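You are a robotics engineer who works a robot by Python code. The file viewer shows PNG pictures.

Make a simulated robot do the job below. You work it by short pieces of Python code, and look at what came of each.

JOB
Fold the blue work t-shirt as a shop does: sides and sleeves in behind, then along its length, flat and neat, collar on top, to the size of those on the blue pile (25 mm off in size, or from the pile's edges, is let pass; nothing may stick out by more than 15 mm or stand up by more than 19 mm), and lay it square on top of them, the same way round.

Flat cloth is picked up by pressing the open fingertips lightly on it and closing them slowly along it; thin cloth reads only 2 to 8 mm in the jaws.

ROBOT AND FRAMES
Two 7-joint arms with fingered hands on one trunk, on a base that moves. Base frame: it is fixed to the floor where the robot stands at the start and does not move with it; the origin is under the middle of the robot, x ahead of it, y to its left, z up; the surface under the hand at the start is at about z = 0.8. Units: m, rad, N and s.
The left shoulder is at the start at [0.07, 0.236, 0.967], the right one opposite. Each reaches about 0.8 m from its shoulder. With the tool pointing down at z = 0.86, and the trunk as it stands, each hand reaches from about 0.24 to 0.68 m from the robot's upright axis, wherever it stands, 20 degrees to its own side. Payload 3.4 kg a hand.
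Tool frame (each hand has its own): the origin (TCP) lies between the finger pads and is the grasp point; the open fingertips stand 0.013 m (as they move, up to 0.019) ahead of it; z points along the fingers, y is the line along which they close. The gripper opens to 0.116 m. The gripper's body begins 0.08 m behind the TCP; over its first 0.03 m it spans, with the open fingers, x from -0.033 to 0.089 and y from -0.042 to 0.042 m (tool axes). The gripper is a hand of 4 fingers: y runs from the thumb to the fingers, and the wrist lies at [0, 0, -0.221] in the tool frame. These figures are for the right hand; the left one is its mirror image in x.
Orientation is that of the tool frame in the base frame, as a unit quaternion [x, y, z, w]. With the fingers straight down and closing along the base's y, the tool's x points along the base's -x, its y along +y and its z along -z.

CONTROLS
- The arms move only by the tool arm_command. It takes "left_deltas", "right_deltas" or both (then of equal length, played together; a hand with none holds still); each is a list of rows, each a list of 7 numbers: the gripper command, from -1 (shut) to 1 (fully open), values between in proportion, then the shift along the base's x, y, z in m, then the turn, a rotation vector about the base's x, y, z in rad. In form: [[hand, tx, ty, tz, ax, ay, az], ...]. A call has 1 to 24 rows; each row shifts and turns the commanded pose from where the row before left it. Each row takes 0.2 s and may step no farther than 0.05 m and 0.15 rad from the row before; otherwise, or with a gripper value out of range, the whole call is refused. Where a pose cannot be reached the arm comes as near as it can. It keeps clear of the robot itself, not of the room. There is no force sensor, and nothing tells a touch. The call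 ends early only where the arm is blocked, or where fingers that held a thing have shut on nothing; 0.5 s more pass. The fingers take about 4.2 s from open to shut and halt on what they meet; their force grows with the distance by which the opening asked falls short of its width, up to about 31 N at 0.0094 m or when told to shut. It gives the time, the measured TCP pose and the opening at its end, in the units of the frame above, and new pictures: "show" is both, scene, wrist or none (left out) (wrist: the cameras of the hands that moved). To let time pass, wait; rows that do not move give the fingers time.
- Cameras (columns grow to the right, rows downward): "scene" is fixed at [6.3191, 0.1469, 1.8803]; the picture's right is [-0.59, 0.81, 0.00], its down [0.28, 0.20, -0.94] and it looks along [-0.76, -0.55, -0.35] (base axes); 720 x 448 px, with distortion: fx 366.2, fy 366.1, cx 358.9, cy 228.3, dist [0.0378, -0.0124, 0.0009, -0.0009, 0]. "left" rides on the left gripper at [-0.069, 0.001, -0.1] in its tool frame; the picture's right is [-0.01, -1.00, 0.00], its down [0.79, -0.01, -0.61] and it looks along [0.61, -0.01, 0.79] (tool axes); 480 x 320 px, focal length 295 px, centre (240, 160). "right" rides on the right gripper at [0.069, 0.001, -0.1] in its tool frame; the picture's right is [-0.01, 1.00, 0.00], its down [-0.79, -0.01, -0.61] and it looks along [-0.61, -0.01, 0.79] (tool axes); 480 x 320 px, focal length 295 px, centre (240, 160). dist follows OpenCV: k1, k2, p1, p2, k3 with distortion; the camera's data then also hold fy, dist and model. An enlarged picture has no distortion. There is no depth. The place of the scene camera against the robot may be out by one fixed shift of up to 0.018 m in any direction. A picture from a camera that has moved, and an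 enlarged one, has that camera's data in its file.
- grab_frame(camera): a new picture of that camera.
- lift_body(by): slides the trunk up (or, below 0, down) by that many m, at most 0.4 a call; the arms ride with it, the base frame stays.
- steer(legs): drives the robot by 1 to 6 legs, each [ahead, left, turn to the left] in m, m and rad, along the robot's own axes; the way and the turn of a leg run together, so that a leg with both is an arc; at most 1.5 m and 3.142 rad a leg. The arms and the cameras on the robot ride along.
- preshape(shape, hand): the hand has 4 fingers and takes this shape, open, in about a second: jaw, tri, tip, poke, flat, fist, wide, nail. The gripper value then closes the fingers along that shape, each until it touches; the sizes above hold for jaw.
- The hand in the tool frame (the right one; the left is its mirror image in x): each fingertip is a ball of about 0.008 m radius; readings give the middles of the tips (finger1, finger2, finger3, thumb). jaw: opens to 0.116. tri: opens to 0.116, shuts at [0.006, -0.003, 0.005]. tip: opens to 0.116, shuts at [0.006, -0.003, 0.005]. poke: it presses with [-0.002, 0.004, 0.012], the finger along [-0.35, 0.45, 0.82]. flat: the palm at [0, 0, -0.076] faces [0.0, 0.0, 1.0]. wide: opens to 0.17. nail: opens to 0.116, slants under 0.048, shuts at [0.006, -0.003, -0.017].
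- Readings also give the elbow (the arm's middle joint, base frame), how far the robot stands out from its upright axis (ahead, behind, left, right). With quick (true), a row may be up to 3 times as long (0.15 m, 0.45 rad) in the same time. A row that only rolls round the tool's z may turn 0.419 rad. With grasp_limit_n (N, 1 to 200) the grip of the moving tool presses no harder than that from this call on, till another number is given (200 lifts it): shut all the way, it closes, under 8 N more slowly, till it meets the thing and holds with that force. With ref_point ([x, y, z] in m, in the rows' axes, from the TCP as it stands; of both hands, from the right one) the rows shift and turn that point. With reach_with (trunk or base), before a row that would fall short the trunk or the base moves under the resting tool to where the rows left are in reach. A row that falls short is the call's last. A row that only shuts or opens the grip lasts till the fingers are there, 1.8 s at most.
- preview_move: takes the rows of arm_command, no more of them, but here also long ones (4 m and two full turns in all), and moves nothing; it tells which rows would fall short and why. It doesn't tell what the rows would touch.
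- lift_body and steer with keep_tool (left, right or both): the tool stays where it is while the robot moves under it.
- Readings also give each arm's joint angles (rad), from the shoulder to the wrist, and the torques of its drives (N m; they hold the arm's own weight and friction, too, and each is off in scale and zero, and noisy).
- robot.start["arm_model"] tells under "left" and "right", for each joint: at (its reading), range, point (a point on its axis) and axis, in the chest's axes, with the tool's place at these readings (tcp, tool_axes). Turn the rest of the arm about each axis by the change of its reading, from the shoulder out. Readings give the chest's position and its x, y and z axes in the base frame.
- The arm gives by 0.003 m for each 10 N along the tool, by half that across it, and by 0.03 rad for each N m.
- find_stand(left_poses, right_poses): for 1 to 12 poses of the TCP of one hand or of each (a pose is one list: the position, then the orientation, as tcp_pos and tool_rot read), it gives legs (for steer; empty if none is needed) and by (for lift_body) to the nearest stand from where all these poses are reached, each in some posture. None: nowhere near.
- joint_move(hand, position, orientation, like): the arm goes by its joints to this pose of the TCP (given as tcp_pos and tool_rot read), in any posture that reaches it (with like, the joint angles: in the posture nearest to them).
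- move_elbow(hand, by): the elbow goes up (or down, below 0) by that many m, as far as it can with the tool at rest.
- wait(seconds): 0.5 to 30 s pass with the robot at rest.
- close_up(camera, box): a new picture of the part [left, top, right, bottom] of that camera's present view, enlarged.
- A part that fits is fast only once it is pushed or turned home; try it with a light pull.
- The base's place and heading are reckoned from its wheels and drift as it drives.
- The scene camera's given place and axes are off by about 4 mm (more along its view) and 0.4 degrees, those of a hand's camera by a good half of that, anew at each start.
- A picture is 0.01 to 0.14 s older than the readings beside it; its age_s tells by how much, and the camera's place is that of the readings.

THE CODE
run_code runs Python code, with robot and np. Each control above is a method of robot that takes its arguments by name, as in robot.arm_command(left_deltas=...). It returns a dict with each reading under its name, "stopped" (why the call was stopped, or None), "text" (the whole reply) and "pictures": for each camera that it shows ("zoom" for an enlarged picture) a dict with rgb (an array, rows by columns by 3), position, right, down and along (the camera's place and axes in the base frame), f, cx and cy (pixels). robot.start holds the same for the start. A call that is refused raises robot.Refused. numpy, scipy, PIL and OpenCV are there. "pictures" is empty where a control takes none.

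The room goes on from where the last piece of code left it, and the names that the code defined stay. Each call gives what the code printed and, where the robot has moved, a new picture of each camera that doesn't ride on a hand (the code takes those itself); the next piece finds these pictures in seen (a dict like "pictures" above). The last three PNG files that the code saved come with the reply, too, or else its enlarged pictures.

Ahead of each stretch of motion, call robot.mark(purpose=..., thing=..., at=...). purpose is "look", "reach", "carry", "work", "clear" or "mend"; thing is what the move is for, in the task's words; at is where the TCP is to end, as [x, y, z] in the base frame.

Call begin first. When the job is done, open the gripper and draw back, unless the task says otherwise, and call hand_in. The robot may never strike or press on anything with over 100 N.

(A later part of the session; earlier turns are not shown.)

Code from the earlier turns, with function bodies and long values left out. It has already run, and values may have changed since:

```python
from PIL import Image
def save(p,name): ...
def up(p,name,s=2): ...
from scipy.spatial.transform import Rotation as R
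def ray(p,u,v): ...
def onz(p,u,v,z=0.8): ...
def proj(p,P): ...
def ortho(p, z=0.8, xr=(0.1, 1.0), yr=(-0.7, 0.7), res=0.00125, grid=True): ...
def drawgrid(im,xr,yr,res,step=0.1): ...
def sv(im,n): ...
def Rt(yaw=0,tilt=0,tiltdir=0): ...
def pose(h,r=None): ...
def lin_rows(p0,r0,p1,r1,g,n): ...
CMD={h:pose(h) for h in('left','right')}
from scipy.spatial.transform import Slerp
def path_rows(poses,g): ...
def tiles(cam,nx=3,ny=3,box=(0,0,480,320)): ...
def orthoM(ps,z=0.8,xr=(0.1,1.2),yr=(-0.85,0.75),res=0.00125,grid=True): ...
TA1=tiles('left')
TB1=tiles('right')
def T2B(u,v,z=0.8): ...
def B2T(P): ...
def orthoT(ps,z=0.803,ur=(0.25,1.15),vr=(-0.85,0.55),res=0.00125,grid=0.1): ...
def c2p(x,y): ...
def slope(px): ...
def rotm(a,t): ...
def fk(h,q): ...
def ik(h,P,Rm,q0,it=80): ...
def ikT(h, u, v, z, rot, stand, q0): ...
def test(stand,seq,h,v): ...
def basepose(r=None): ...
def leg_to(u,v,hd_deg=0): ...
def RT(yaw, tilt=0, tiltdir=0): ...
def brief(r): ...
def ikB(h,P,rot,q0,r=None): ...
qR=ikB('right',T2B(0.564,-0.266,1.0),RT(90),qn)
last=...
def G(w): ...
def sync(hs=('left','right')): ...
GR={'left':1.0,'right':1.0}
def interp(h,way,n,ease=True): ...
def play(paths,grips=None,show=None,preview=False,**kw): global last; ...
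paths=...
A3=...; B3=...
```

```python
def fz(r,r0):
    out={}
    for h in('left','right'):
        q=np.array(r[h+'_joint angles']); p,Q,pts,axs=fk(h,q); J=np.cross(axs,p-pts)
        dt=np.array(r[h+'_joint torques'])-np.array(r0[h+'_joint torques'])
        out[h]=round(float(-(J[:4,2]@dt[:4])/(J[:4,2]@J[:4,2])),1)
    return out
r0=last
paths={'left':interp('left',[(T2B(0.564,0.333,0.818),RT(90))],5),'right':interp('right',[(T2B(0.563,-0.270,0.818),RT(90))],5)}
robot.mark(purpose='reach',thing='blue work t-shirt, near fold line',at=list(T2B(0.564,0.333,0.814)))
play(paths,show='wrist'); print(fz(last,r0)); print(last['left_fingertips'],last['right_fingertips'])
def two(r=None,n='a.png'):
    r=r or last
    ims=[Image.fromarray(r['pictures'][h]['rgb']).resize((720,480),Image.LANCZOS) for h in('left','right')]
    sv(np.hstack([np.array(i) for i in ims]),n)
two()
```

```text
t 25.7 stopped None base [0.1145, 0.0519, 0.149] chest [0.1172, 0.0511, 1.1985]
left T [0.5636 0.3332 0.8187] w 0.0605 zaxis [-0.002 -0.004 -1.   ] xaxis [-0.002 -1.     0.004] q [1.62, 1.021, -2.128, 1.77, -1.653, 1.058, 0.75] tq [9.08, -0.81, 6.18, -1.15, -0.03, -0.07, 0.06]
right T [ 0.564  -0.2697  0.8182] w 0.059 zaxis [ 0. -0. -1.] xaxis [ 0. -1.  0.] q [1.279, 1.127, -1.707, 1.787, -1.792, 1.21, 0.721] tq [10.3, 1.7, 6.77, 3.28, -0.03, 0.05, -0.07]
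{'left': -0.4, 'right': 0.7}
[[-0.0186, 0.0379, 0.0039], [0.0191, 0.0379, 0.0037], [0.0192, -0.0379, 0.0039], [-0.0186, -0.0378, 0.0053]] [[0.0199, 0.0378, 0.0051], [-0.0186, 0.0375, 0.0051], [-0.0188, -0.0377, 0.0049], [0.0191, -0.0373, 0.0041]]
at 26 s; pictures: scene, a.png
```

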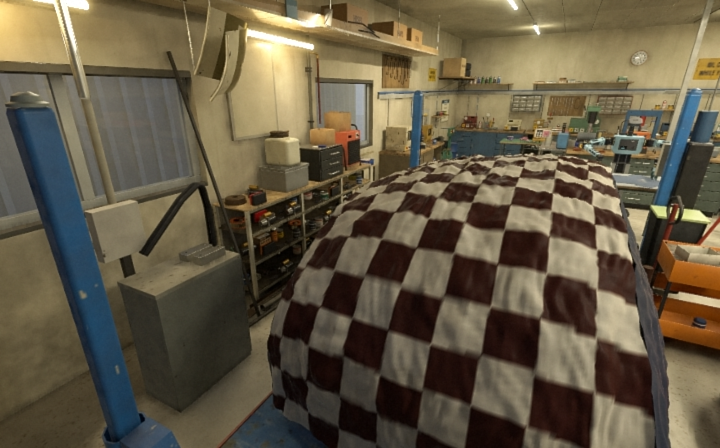

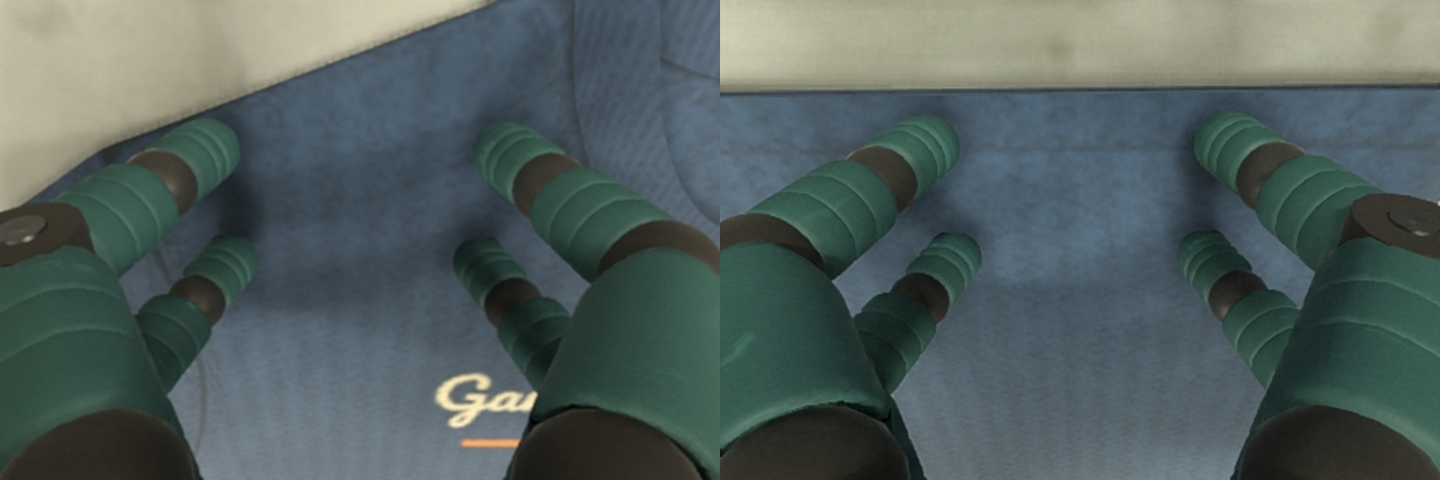

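```python
r0=last
paths={'left':interp('left',[(T2B(0.564,0.333,0.8125),RT(90))],2),'right':interp('right',[(T2B(0.563,-0.270,0.813),RT(90))],2)}
play(paths,show='wrist'); print(fz(last,r0)); print(last['left_fingertips'],last['right_fingertips']); two()
```

```text
t 26.4 stopped None base [0.1145, 0.0519, 0.149] chest [0.1169, 0.0511, 1.1986]
left T [0.5636 0.3333 0.8152] w 0.0601 zaxis [-0.    -0.003 -1.   ] xaxis [-0.002 -1.     0.003] q [1.609, 1.016, -2.128, 1.765, -1.658, 1.049, 0.752] tq [8.18, -0.64, 5.08, -0.76, 0.07, -0.04, 0.05]
right T [ 0.5638 -0.2699  0.815 ] w 0.0594 zaxis [ 0. -0. -1.] xaxis [ 0. -1.  0.] q [1.272, 1.124, -1.709, 1.782, -1.796, 1.201, 0.721] tq [8.28, 0.52, 5.28, 3.43, 0.14, -0.01, -0.07]
{'left': 2.9, 'right': 5.2}
[[-0.0186, 0.0379, 0.0039], [0.0191, 0.0379, 0.0037], [0.0192, -0.0379, 0.0039], [-0.0186, -0.0378, 0.0053]] [[0.0199, 0.0378, 0.0051], [-0.0186, 0.0375, 0.0051], [-0.0188, -0.0377, 0.0049], [0.0191, -0.0373, 0.0041]]
at 26 s; pictures: scene, a.png
```

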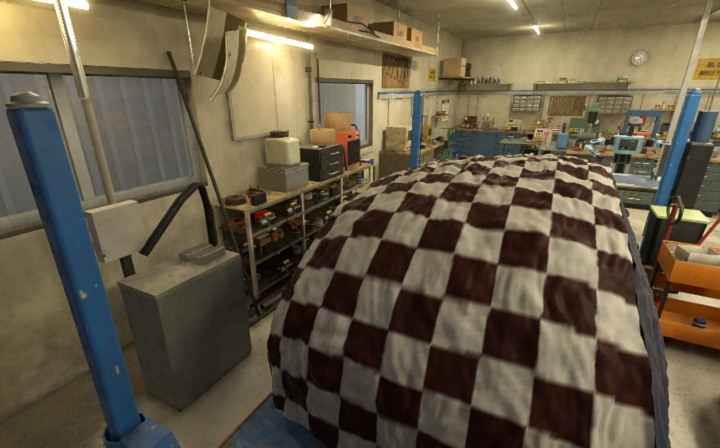

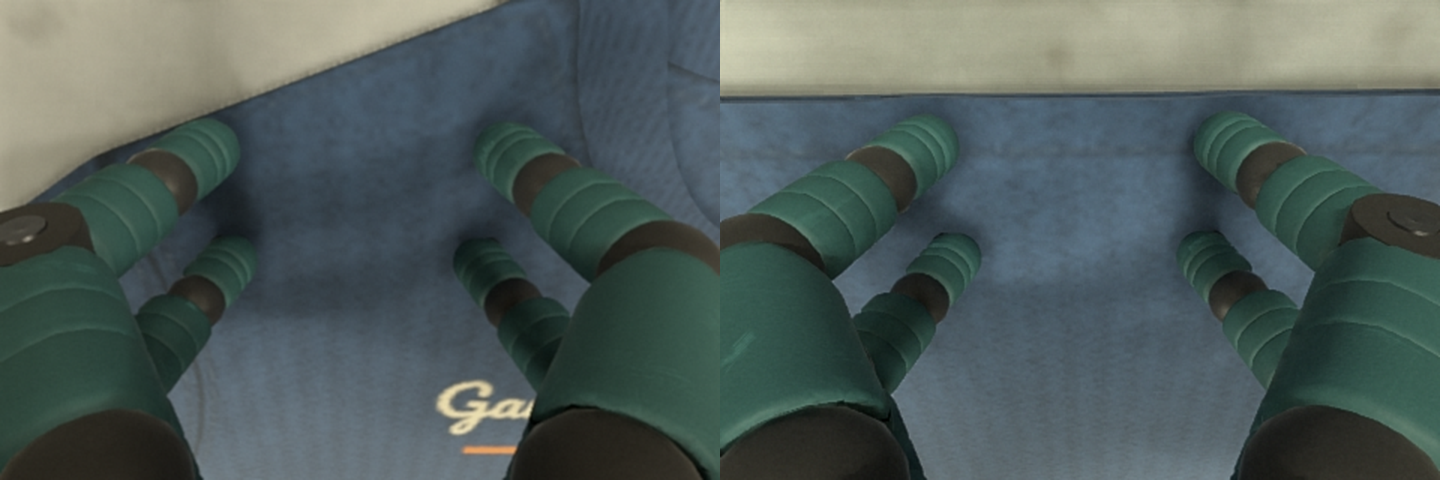

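```python
def hold(h,n): return [CMD[h]]*(n+1)
robot.mark(purpose='work',thing='blue work t-shirt, pinch the near fold line',at=list(CMD['left'][0]))
gs=[G(w) for w in np.linspace(0.06,0.028,8)[1:]]
play({h:hold(h,7) for h in CMD},{h:gs for h in CMD},show='wrist'); print(fz(last,r0)); print(last['left_fingertips'],last['right_fingertips']); two()
```

```text
t 30.4 stopped None base [0.1145, 0.0519, 0.149] chest [0.1168, 0.0509, 1.1985]
left T [0.5635 0.3333 0.8142] w 0.0151 zaxis [-0.003  0.003 -1.   ] xaxis [-0.002 -1.    -0.003] q [1.609, 1.011, -2.129, 1.761, -1.662, 1.052, 0.757] tq [9.52, -0.45, 5.03, -0.4, 0.03, 0.04, -0.04]
right T [ 0.5637 -0.2701  0.8142] w 0.0162 zaxis [ 0. -0. -1.] xaxis [ 0. -1.  0.] q [1.271, 1.124, -1.71, 1.78, -1.798, 1.199, 0.721] tq [9.81, 0.96, 5.94, 2.85, 0.0, 0.17, -0.07]
{'left': 0.7, 'right': 2.0}
[[-0.0199, 0.0089, 0.0017], [0.0195, 0.01, 0.002], [0.0196, -0.0096, 0.0017], [-0.019, -0.0132, 0.0026]] [[0.0191, 0.0093, 0.0016], [-0.0184, 0.0105, 0.0027], [-0.0181, -0.0112, 0.0024], [0.0181, -0.0128, 0.0024]]
at 30 s; pictures: scene, a.png
```

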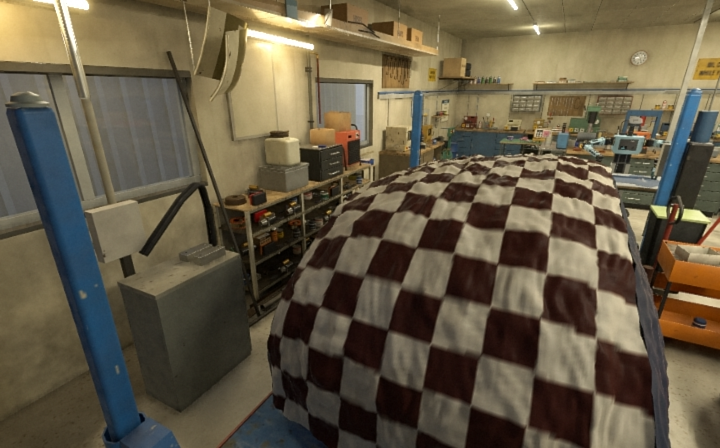

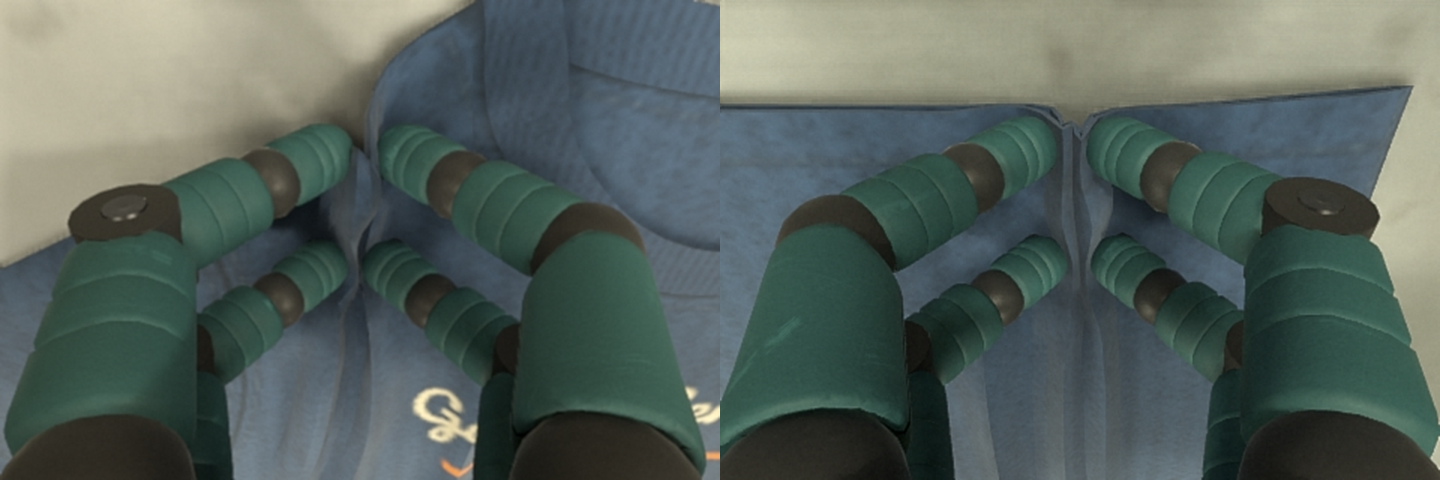

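```python
def zoom(cam,box,n,s=2):
    p=robot.close_up(camera=cam,box=box)['pictures']['zoom']; up(p,n,s); return p
zoom('left',[150,40,330,200],'a.png');zoom('right',[160,50,310,170],'b.png')
z=robot.close_up(camera='scene',box=[612,166,660,196]); save(z['pictures']['zoom'],'c.png')
```

```text
at 31 s; pictures: a.png, b.png, c.png
```

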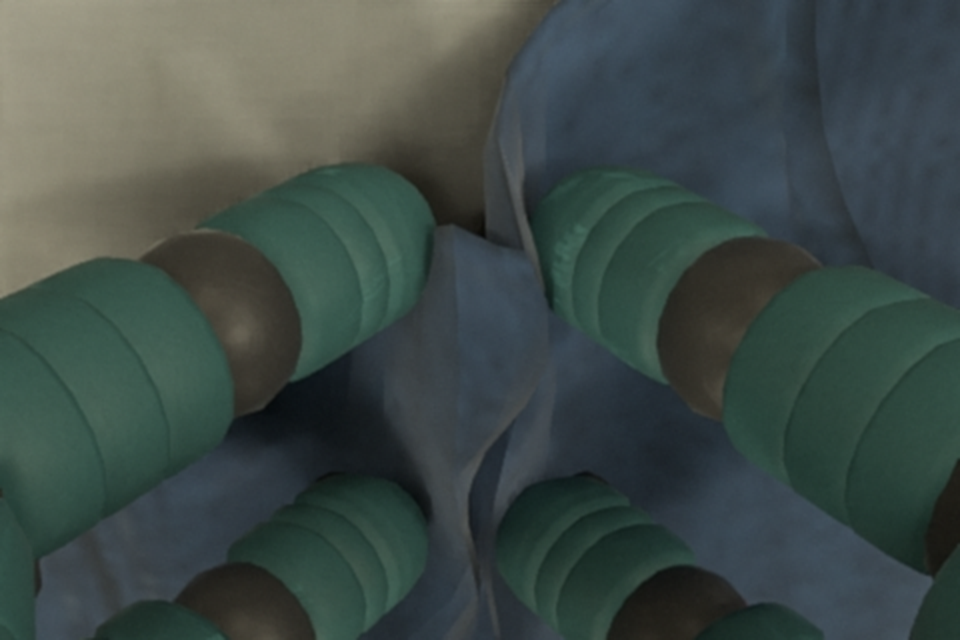

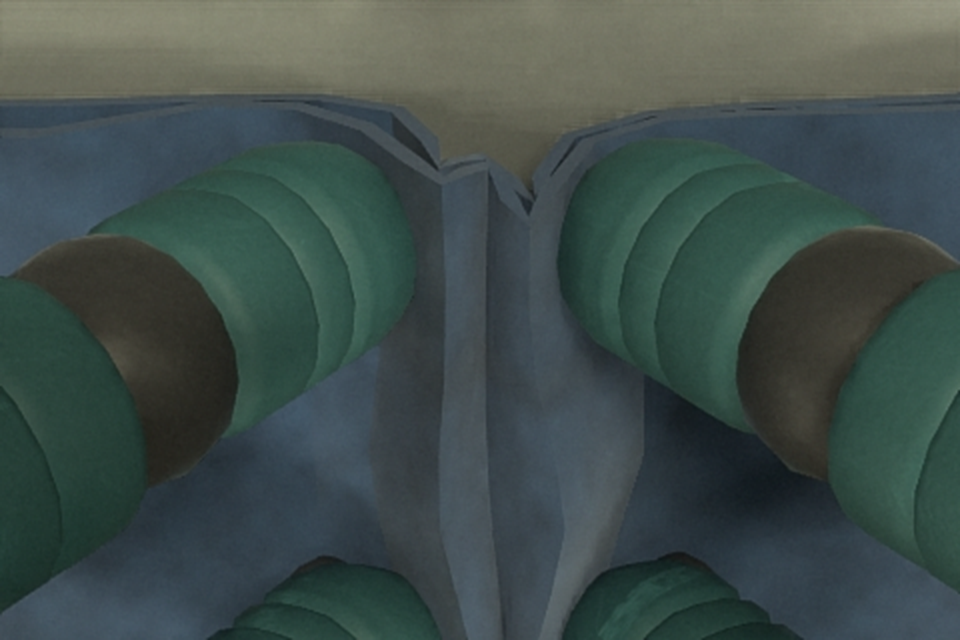

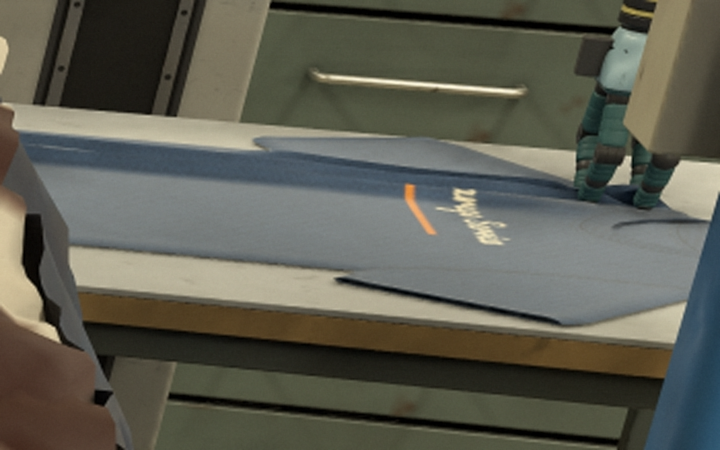

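```python
play({h:hold(h,4) for h in CMD},{h:[G(0.018),G(0.008),-1,-1] for h in CMD}); print(last['left_fingertips'],last['right_fingertips'])
VL,VR=0.333,-0.270
def both(way,n,ease=True):
    # way: (u,z,tilt,spread)
    return {'left':interp('left',[(T2B(u,VL+s,z),RT(90,t,0)) for u,z,t,s in way],n,ease),'right':interp('right',[(T2B(u,VR-s,z),RT(90,t,0)) for u,z,t,s in way],n,ease)}
robot.mark(purpose='work',thing='blue work t-shirt, lift the near fold line',at=list(T2B(0.59,VL,0.89)))
play(both([(0.566,0.83,0,0),(0.59,0.89,0,0.002)],7),show='wrist'); two()
z=robot.close_up(camera='scene',box=[606,156,666,196]); save(z['pictures']['zoom'],'c.png')
```

```text
t 32.6 stopped None base [0.1145, 0.0519, 0.149] chest [0.1173, 0.0511, 1.1984]
left T [0.5638 0.3334 0.8138] w 0.013 zaxis [-0.003  0.003 -1.   ] xaxis [-0.002 -1.    -0.003] q [1.607, 1.011, -2.129, 1.761, -1.662, 1.052, 0.757] tq [9.07, -0.24, 5.24, -0.39, 0.03, 0.13, -0.04]
right T [ 0.5639 -0.2699  0.8137] w 0.0133 zaxis [ 0. -0. -1.] xaxis [ 0. -1.  0.] q [1.271, 1.124, -1.71, 1.78, -1.796, 1.199, 0.719] tq [9.57, 1.3, 6.09, 3.01, 0.01, 0.21, -0.07]
[[-0.0187, 0.0074, 0.002], [0.0194, 0.0077, 0.0022], [0.0186, -0.008, 0.0021], [-0.0181, -0.0094, 0.0017]] [[0.0191, 0.0086, 0.0023], [-0.0183, 0.0087, 0.0016], [-0.0189, -0.0087, 0.0022], [0.0186, -0.0103, 0.0014]]
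t 34.6 stopped None base [0.1145, 0.0519, 0.149] chest [0.1175, 0.0511, 1.1962]
left T [0.5898 0.335  0.8913] w 0.013 zaxis [-0.003  0.003 -1.   ] xaxis [-0.002 -1.    -0.003] q [1.782, 1.021, -2.087, 1.758, -1.524, 1.223, 0.688] tq [10.49, -1.43, 6.23, -1.4, 0.0, 0.12, -0.02]
right T [ 0.5912 -0.2718  0.8901] w 0.0133 zaxis [ 0. -0. -1.] xaxis [ 0. -1.  0.] q [1.445, 1.126, -1.672, 1.772, -1.67, 1.37, 0.67] tq [11.47, 0.93, 7.2, 2.47, -0.2, 0.22, -0.05]
at 35 s; pictures: scene, a.png, c.png
```

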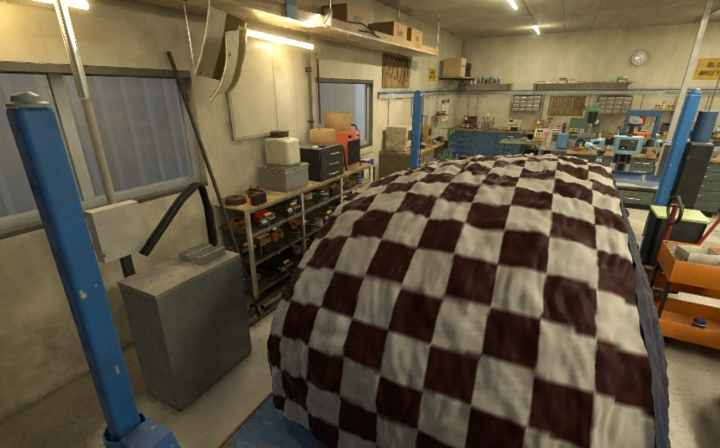

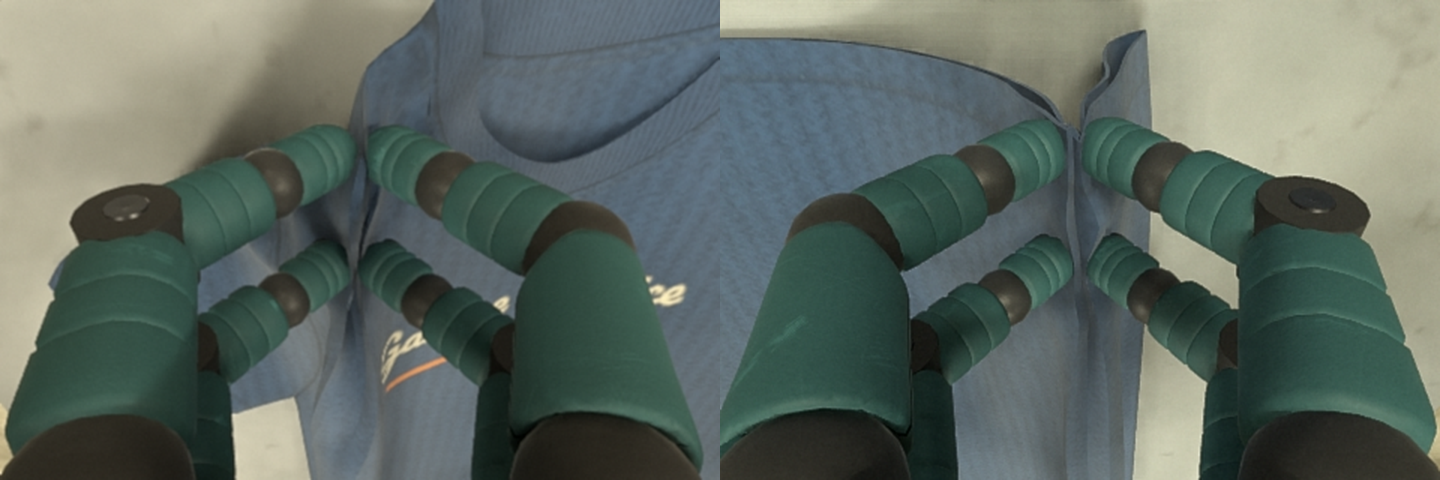

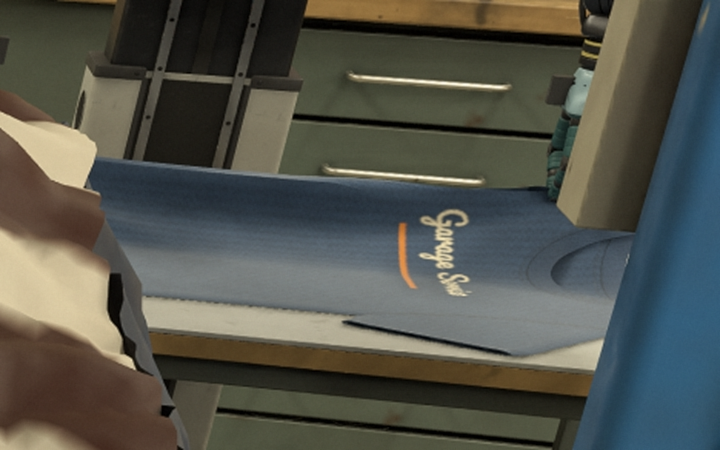

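```python
p=both([(0.66,0.975,3,0.002),(0.745,1.045,6,0.002)],14)
if play(p,preview=True):
    robot.mark(purpose='work',thing='blue work t-shirt, lift the near fold line',at=list(T2B(0.745,VL,1.045)))
    play(p,show='wrist'); two()
    z=robot.close_up(camera='scene',box=[600,146,672,196]); save(z['pictures']['zoom'],'c.png')
```

```text
every row is in reach
t 38.4 stopped None base [0.1145, 0.0519, 0.149] chest [0.1189, 0.0513, 1.1962]
left T [0.745  0.335  1.0451] w 0.013 zaxis [ 0.101  0.006 -0.995] xaxis [ 0.001 -1.    -0.006] q [1.852, 0.592, -1.876, 0.96, -1.337, 1.489, 0.325] tq [14.39, -0.19, 5.21, -1.94, -0.14, -0.11, 0.0]
right T [ 0.7464 -0.272   1.0446] w 0.0133 zaxis [ 0.1   -0.005 -0.995] xaxis [ 0.003 -1.     0.006] q [1.681, 0.66, -1.522, 0.983, -1.602, 1.621, 0.33] tq [17.09, -0.49, 5.78, 2.09, -0.38, -0.14, -0.05]
at 39 s; pictures: scene, a.png, c.png
```

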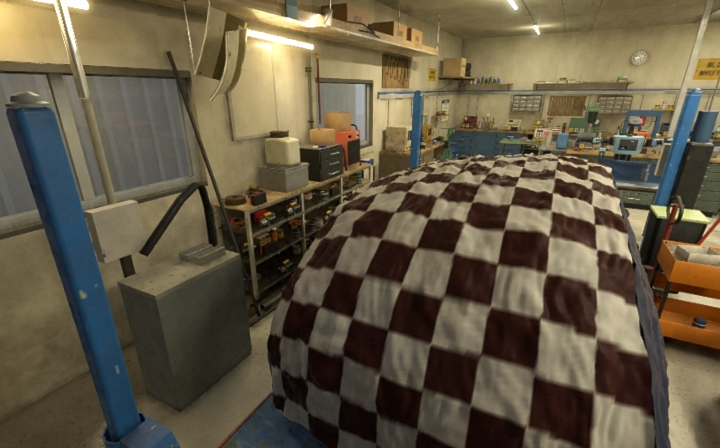

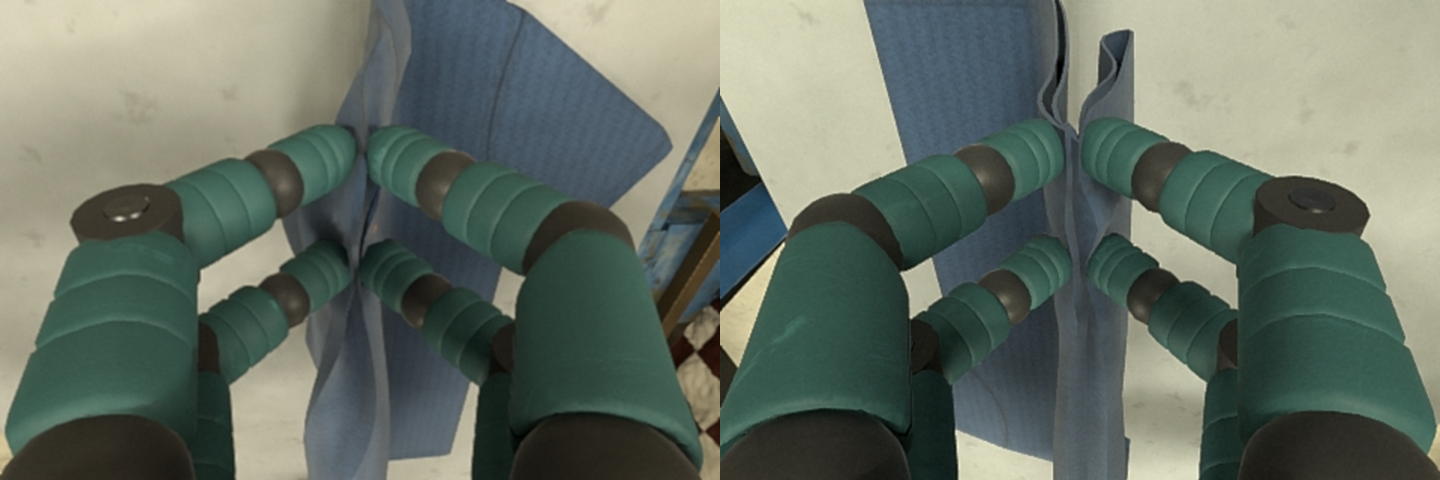

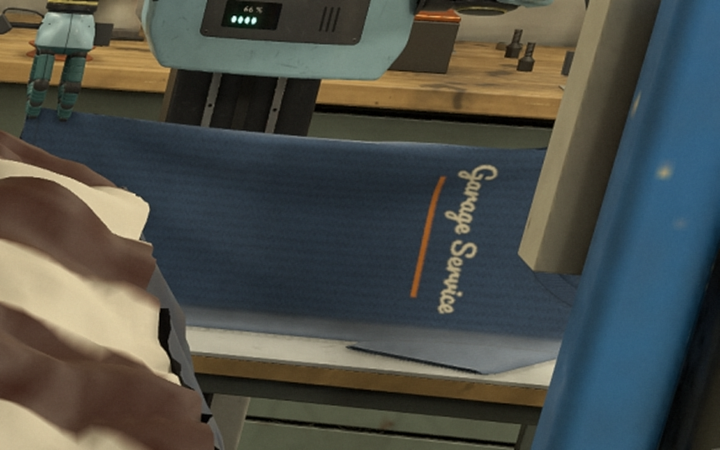

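```python
a=zoom('left',[120,60,360,320],'a.png');b=zoom('right',[180,200,330,320],'b.png')
for cam in('left','right'):
    p=last['pictures'][cam]
    print(cam,[ (proj(p,T2B(u,v,z))[0]).round(0) for u,v,z in ((0.745,0.234,0.80),(0.745,0.234,0.82),(0.745,0.10,0.9),(0.72,0.234,0.80))])
sv(orthoT(last['pictures']['left'],0.803,(0.25,1.15),(-0.45,0.55),0.001),'c.png')
```

```text
left [array([220., 103.]), array([221., 110.]), array([227., 233.]), array([201., 104.])]
right [array([254., 280.]), array([254., 289.]), array([252., 292.]), array([266., 281.])]
at 39 s; pictures: a.png, b.png, c.png
```

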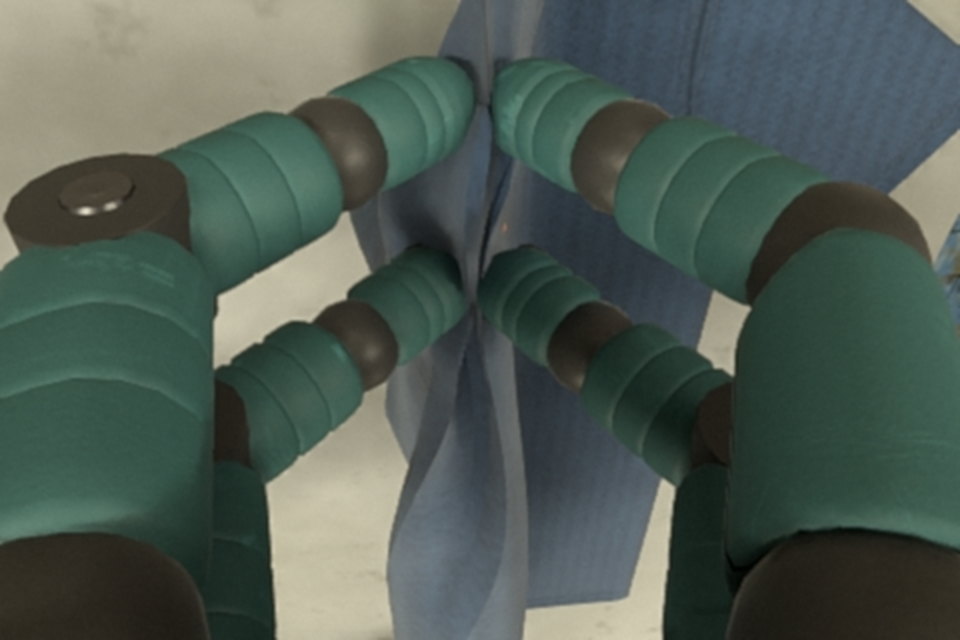

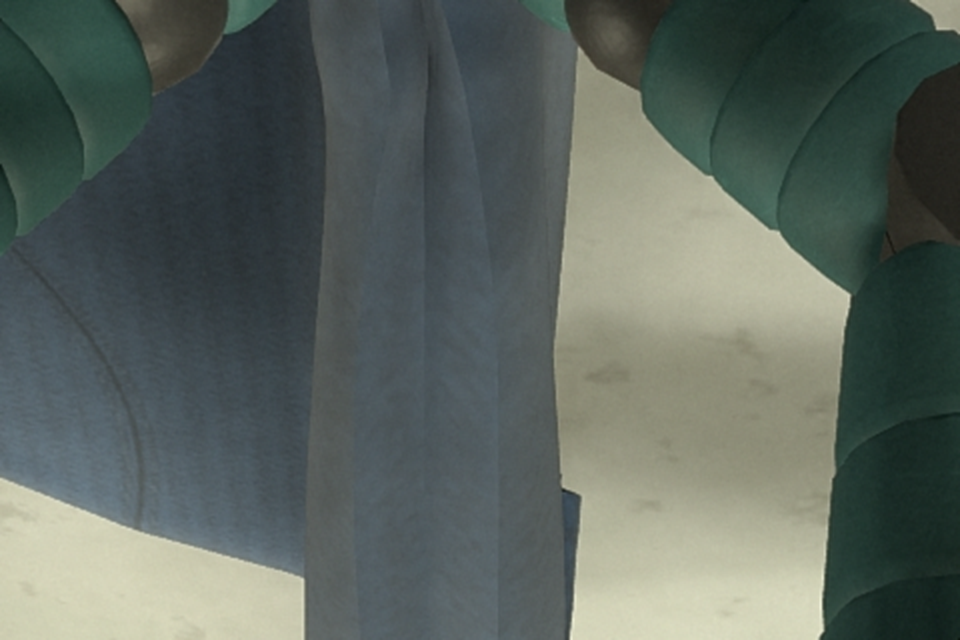

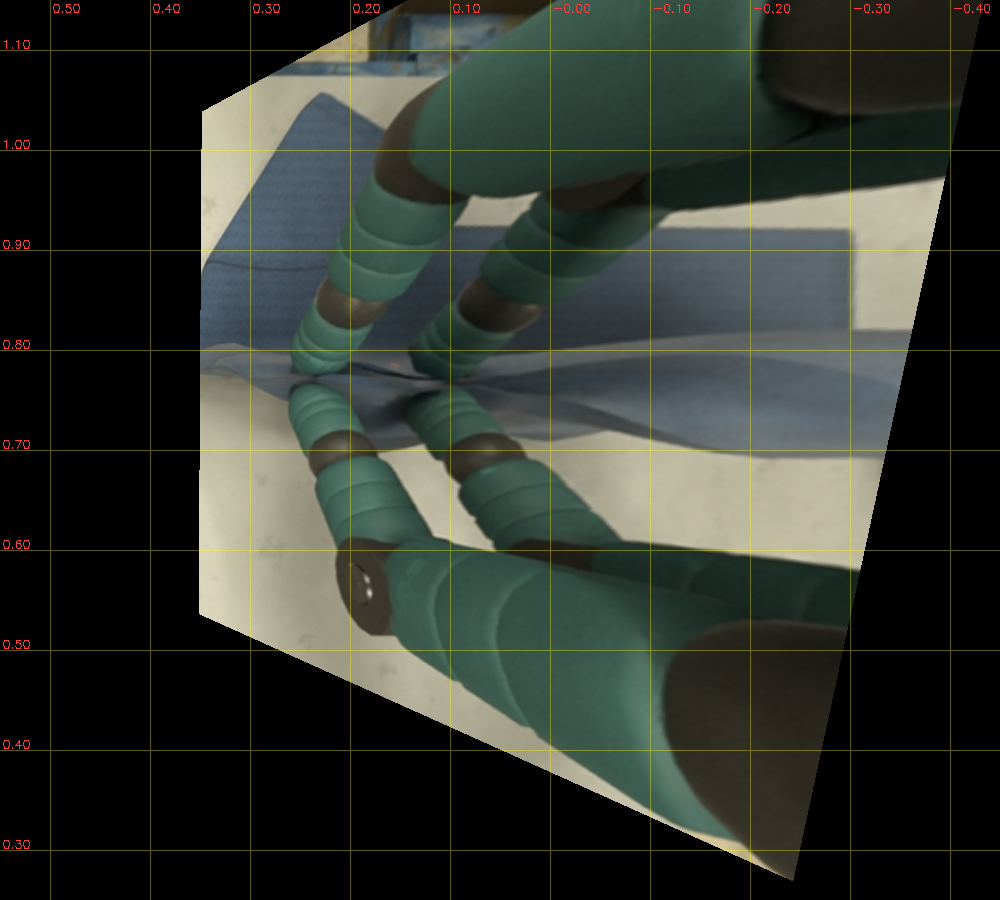

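```python
p=both([(0.735,1.02,6,0.002),(0.675,0.995,7,0.002),(0.60,0.93,9,0.002),(0.565,0.895,10,0.002)],16)
if play(p,preview=True):
    robot.mark(purpose='work',thing='blue work t-shirt, fold the near side and sleeve in behind',at=list(T2B(0.45,VL,0.822)))
    play(p,show='wrist'); two()
    z=robot.close_up(camera='scene',box=[600,146,672,196]); save(z['pictures']['zoom'],'c.png')
```

```text
every row is in reach
t 42.7 stopped None base [0.1145, 0.0518, 0.149] chest [0.117, 0.0509, 1.1975]
left T [0.5649 0.3351 0.8956] w 0.0126 zaxis [ 0.17   0.003 -0.986] xaxis [ 0.005 -1.    -0.002] q [1.785, 1.22, -2.08, 2.033, -1.78, 1.147, 0.848] tq [7.91, -0.75, 6.12, -0.4, -0.1, -0.01, -0.05]
right T [ 0.5662 -0.2718  0.8949] w 0.013 zaxis [ 0.168 -0.004 -0.986] xaxis [ 0.003 -1.     0.005] q [1.412, 1.306, -1.665, 2.044, -1.852, 1.251, 0.798] tq [8.86, 1.08, 7.06, 2.8, -0.31, -0.05, -0.08]
at 43 s; pictures: scene, a.png, c.png
```

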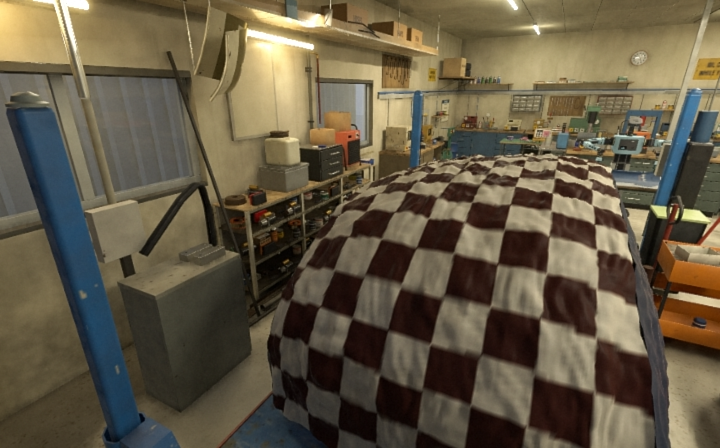

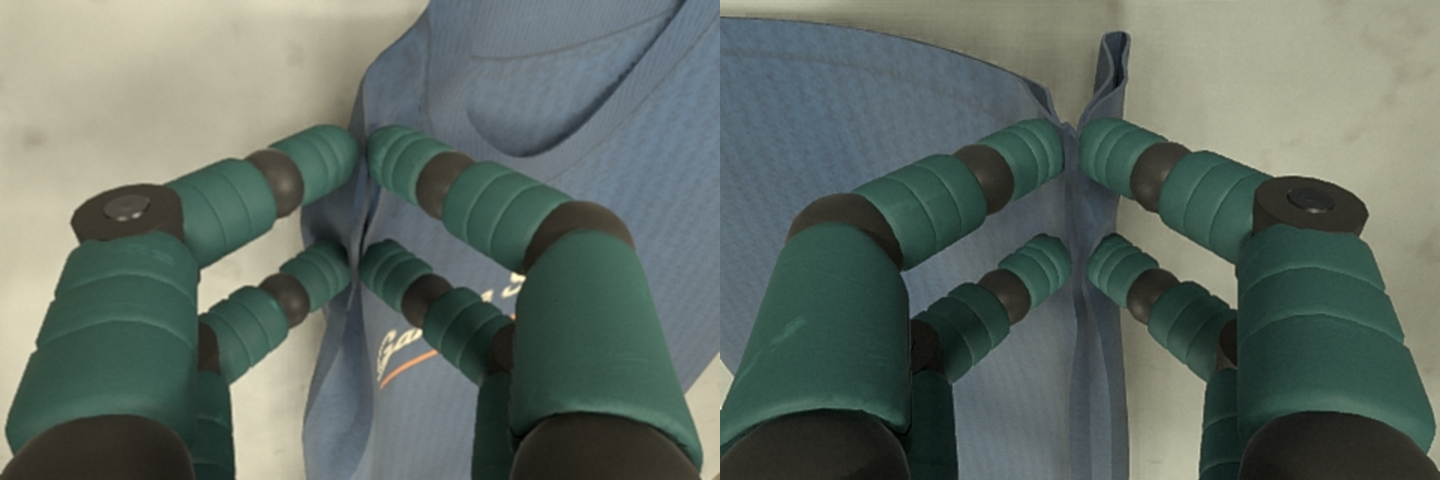

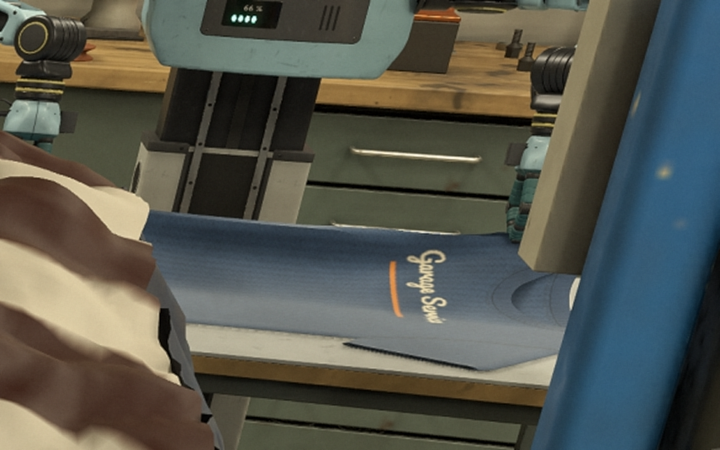

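```python
def onv(p,px,py,v):
    o,d=ray(p,px,py); o=B2T(o); d=B2T(d); return o+d*(v-o[1])/d[1]
print(onv(last['pictures']['right'],265,22,-0.302))
p=both([(0.552,0.878,10,0.002),(0.505,0.862,12,0.002),(0.485,0.848,13,0.002)],8)
if play(p,preview=True):
    play(p,show='wrist'); two()
    zoom('right',[130,0,330,130],'b.png')
```

```text
[ 0.56755192 -0.302       0.80809366]
every row is in reach
t 49.0 stopped None base [0.1145, 0.0519, 0.149] chest [0.1163, 0.0509, 1.1968]
left T [0.4854 0.3346 0.8492] w 0.0126 zaxis [ 0.223  0.002 -0.975] xaxis [ 0.006 -1.    -0.001] q [1.712, 1.44, -2.22, 2.313, -2.126, 1.059, 1.019] tq [4.94, -1.13, 5.09, 0.65, -0.09, 0.03, -0.01]
right T [ 0.4865 -0.2718  0.8486] w 0.013 zaxis [ 0.216  0.001 -0.976] xaxis [ 0.003 -1.    -0.   ] q [1.258, 1.511, -1.758, 2.314, -2.128, 1.089, 0.953] tq [5.8, 1.39, 5.78, 3.65, -0.21, 0.07, -0.14]
at 49 s; pictures: scene, a.png, b.png
```

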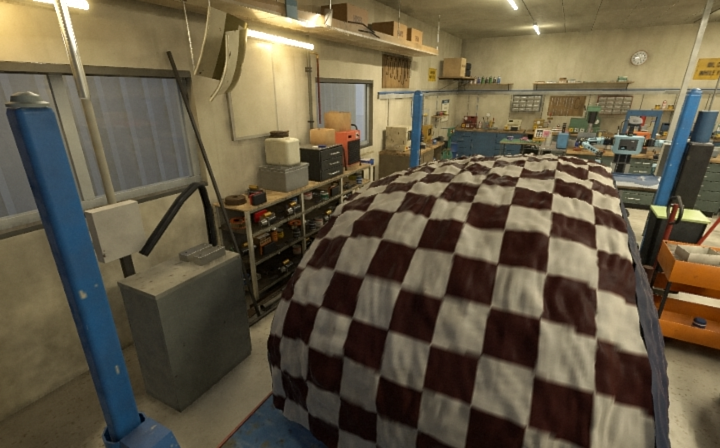

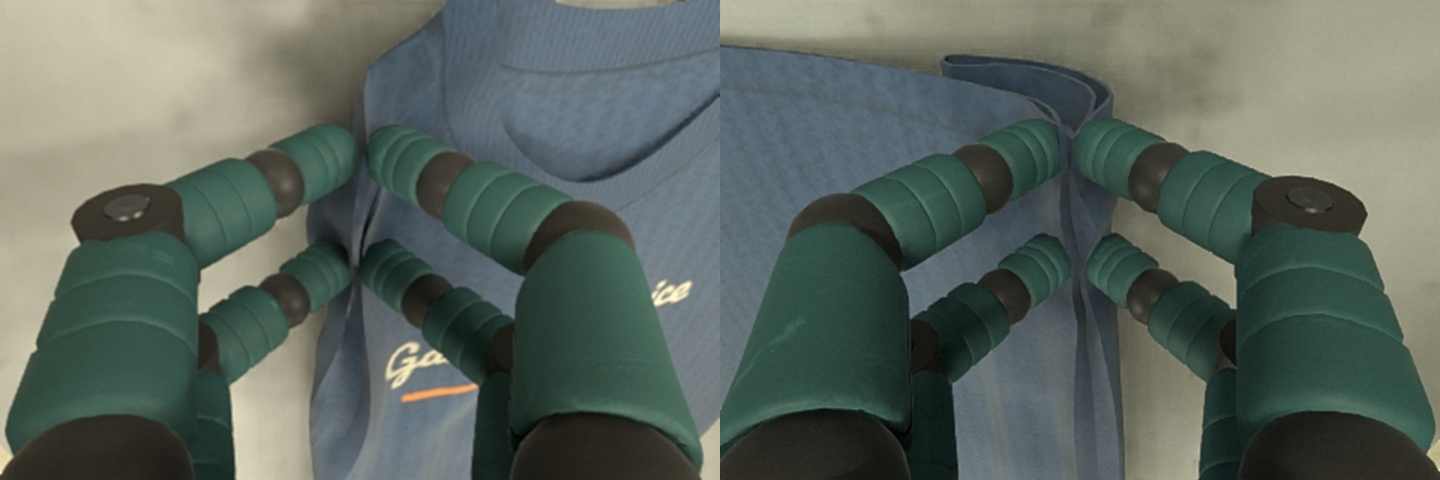

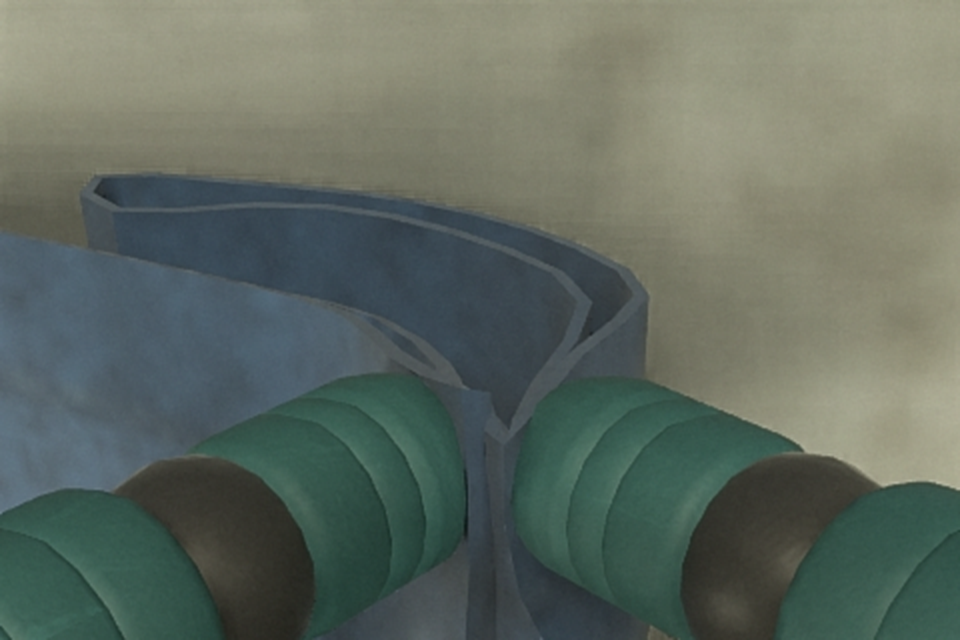

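```python
print(onv(last['pictures']['right'],148,37,-0.302))
p=both([(0.462,0.827,13,0.003)],4)
if play(p,preview=True):
    play(p,show='wrist'); two(n='a.png')
    robot.mark(purpose='clear',thing='blue work t-shirt, let go of the near fold',at=list(T2B(0.45,VL,0.83)))
    p=both([(0.448,0.829,11,0.003)],6,False)
    if play(p,preview=True):
        play(p,{h:G(0.04) for h in p},show='wrist'); two(n='b.png')
```

```text
[ 0.5435644  -0.302       0.80710744]
every row is in reach
t 51.4 stopped None base [0.1145, 0.0519, 0.149] chest [0.1161, 0.0509, 1.1968]
left T [0.4621 0.3361 0.8284] w 0.0126 zaxis [ 0.222 -0.001 -0.975] xaxis [ 0.005 -1.     0.002] q [1.648, 1.478, -2.258, 2.346, -2.239, 1.019, 1.063] tq [4.27, -0.32, 4.69, 1.07, -0.05, 0.0, -0.04]
right T [ 0.4633 -0.2726  0.8276] w 0.013 zaxis [ 0.218  0.001 -0.976] xaxis [ 0.003 -1.     0.   ] q [1.194, 1.543, -1.803, 2.346, -2.236, 1.03, 1.004] tq [4.53, 2.36, 5.03, 3.99, -0.3, 0.13, -0.08]
every row is in reach
t 53.3 stopped None base [0.1145, 0.0519, 0.149] chest [0.1159, 0.0509, 1.1968]
left T [0.4478 0.3359 0.8301] w 0.0396 zaxis [ 0.195  0.004 -0.981] xaxis [ 0.006 -1.    -0.003] q [1.642, 1.506, -2.255, 2.377, -2.225, 1.054, 1.047] tq [4.41, -0.72, 4.56, 0.99, -0.09, -0.06, -0.02]
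right T [ 0.4494 -0.2726  0.8291] w 0.0403 zaxis [ 0.189 -0.004 -0.982] xaxis [ 0.003 -1.     0.005] q [1.185, 1.566, -1.801, 2.377, -2.224, 1.056, 1.0] tq [4.26, 1.74, 4.97, 4.35, -0.26, -0.07, -0.06]
at 53 s; pictures: scene, a.png, b.png
```

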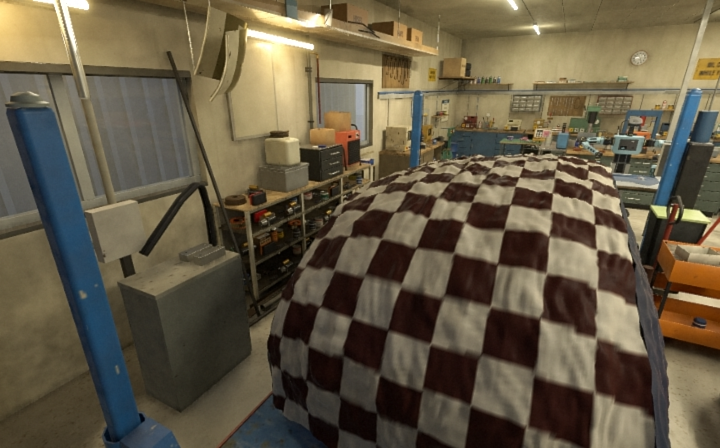

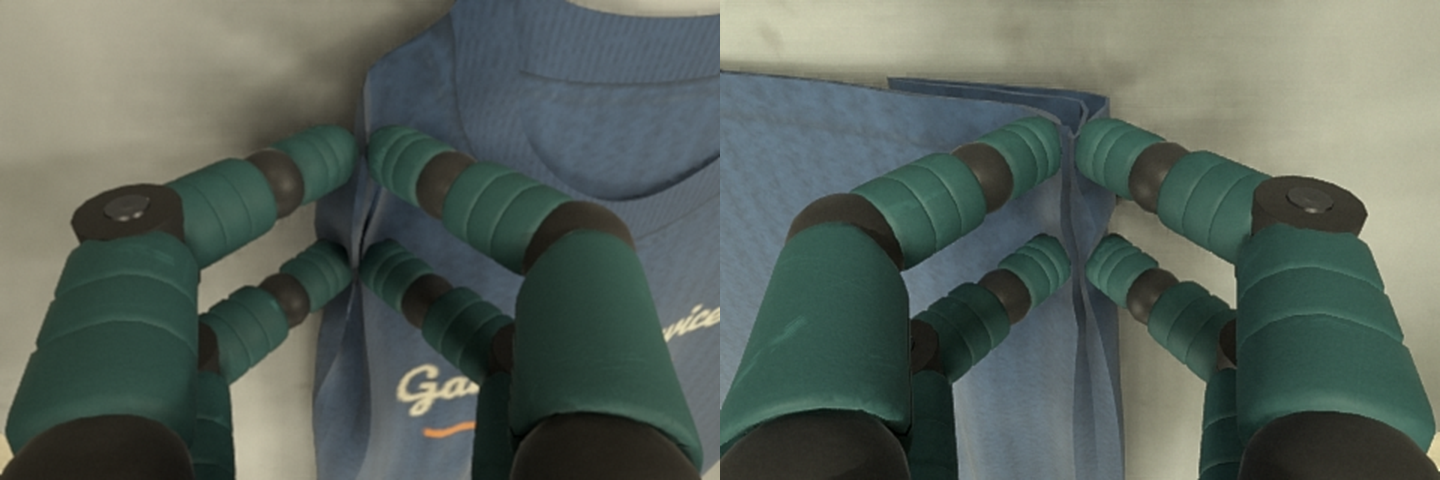

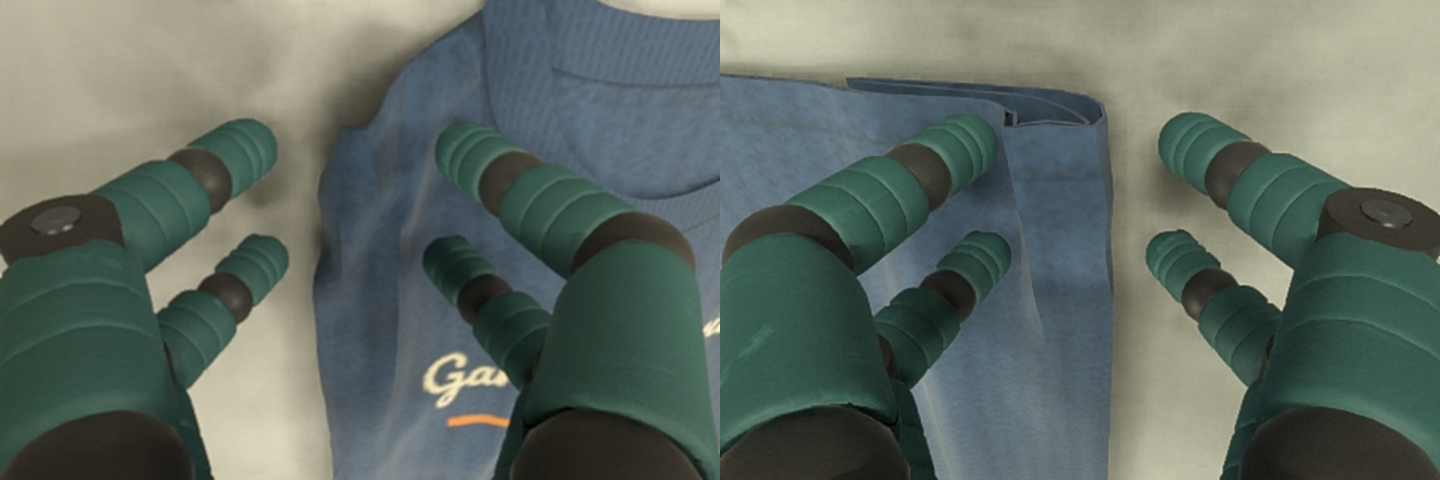

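```python
p=both([(0.452,0.87,8,0.003),(0.52,0.96,3,0.015),(0.62,0.99,0,0.03)],14)
if play(p,preview=True):
    robot.mark(purpose='reach',thing='blue work t-shirt, far fold line',at=list(T2B(0.72,VL,0.85)))
    play(p,{h:[G(0.04)]*3+[G(0.07)]*11 for h in p},show='wrist'); two(n='a.png')
    TA4=tiles('left',2,2);TB4=tiles('right',2,2)
    sv(orthoT(TA4,0.806,(0.35,1.0),(-0.4,0.5),0.0008,0.05),'b.png');sv(orthoT(TB4,0.806,(0.35,1.0),(-0.4,0.5),0.0008,0.05),'c.png')
```

```text
every row is in reach
t 56.6 stopped None base [0.1145, 0.0519, 0.149] chest [0.1178, 0.0512, 1.1973]
left T [0.6197 0.3627 0.9906] w 0.0706 zaxis [-0.    -0.003 -1.   ] xaxis [ 0.002 -1.     0.003] q [1.796, 1.051, -1.813, 1.627, -1.463, 1.515, 0.55] tq [10.09, -1.96, 6.61, -1.54, 0.04, 0.08, -0.04]
right T [ 0.6215 -0.2995  0.9905] w 0.0695 zaxis [-0.003 -0.005 -1.   ] xaxis [ 0.002 -1.     0.005] q [1.559, 1.103, -1.508, 1.635, -1.576, 1.627, 0.539] tq [12.44, -0.64, 7.31, 2.41, -0.08, -0.02, -0.06]
at 57 s; pictures: scene, a.png, b.png, c.png
```

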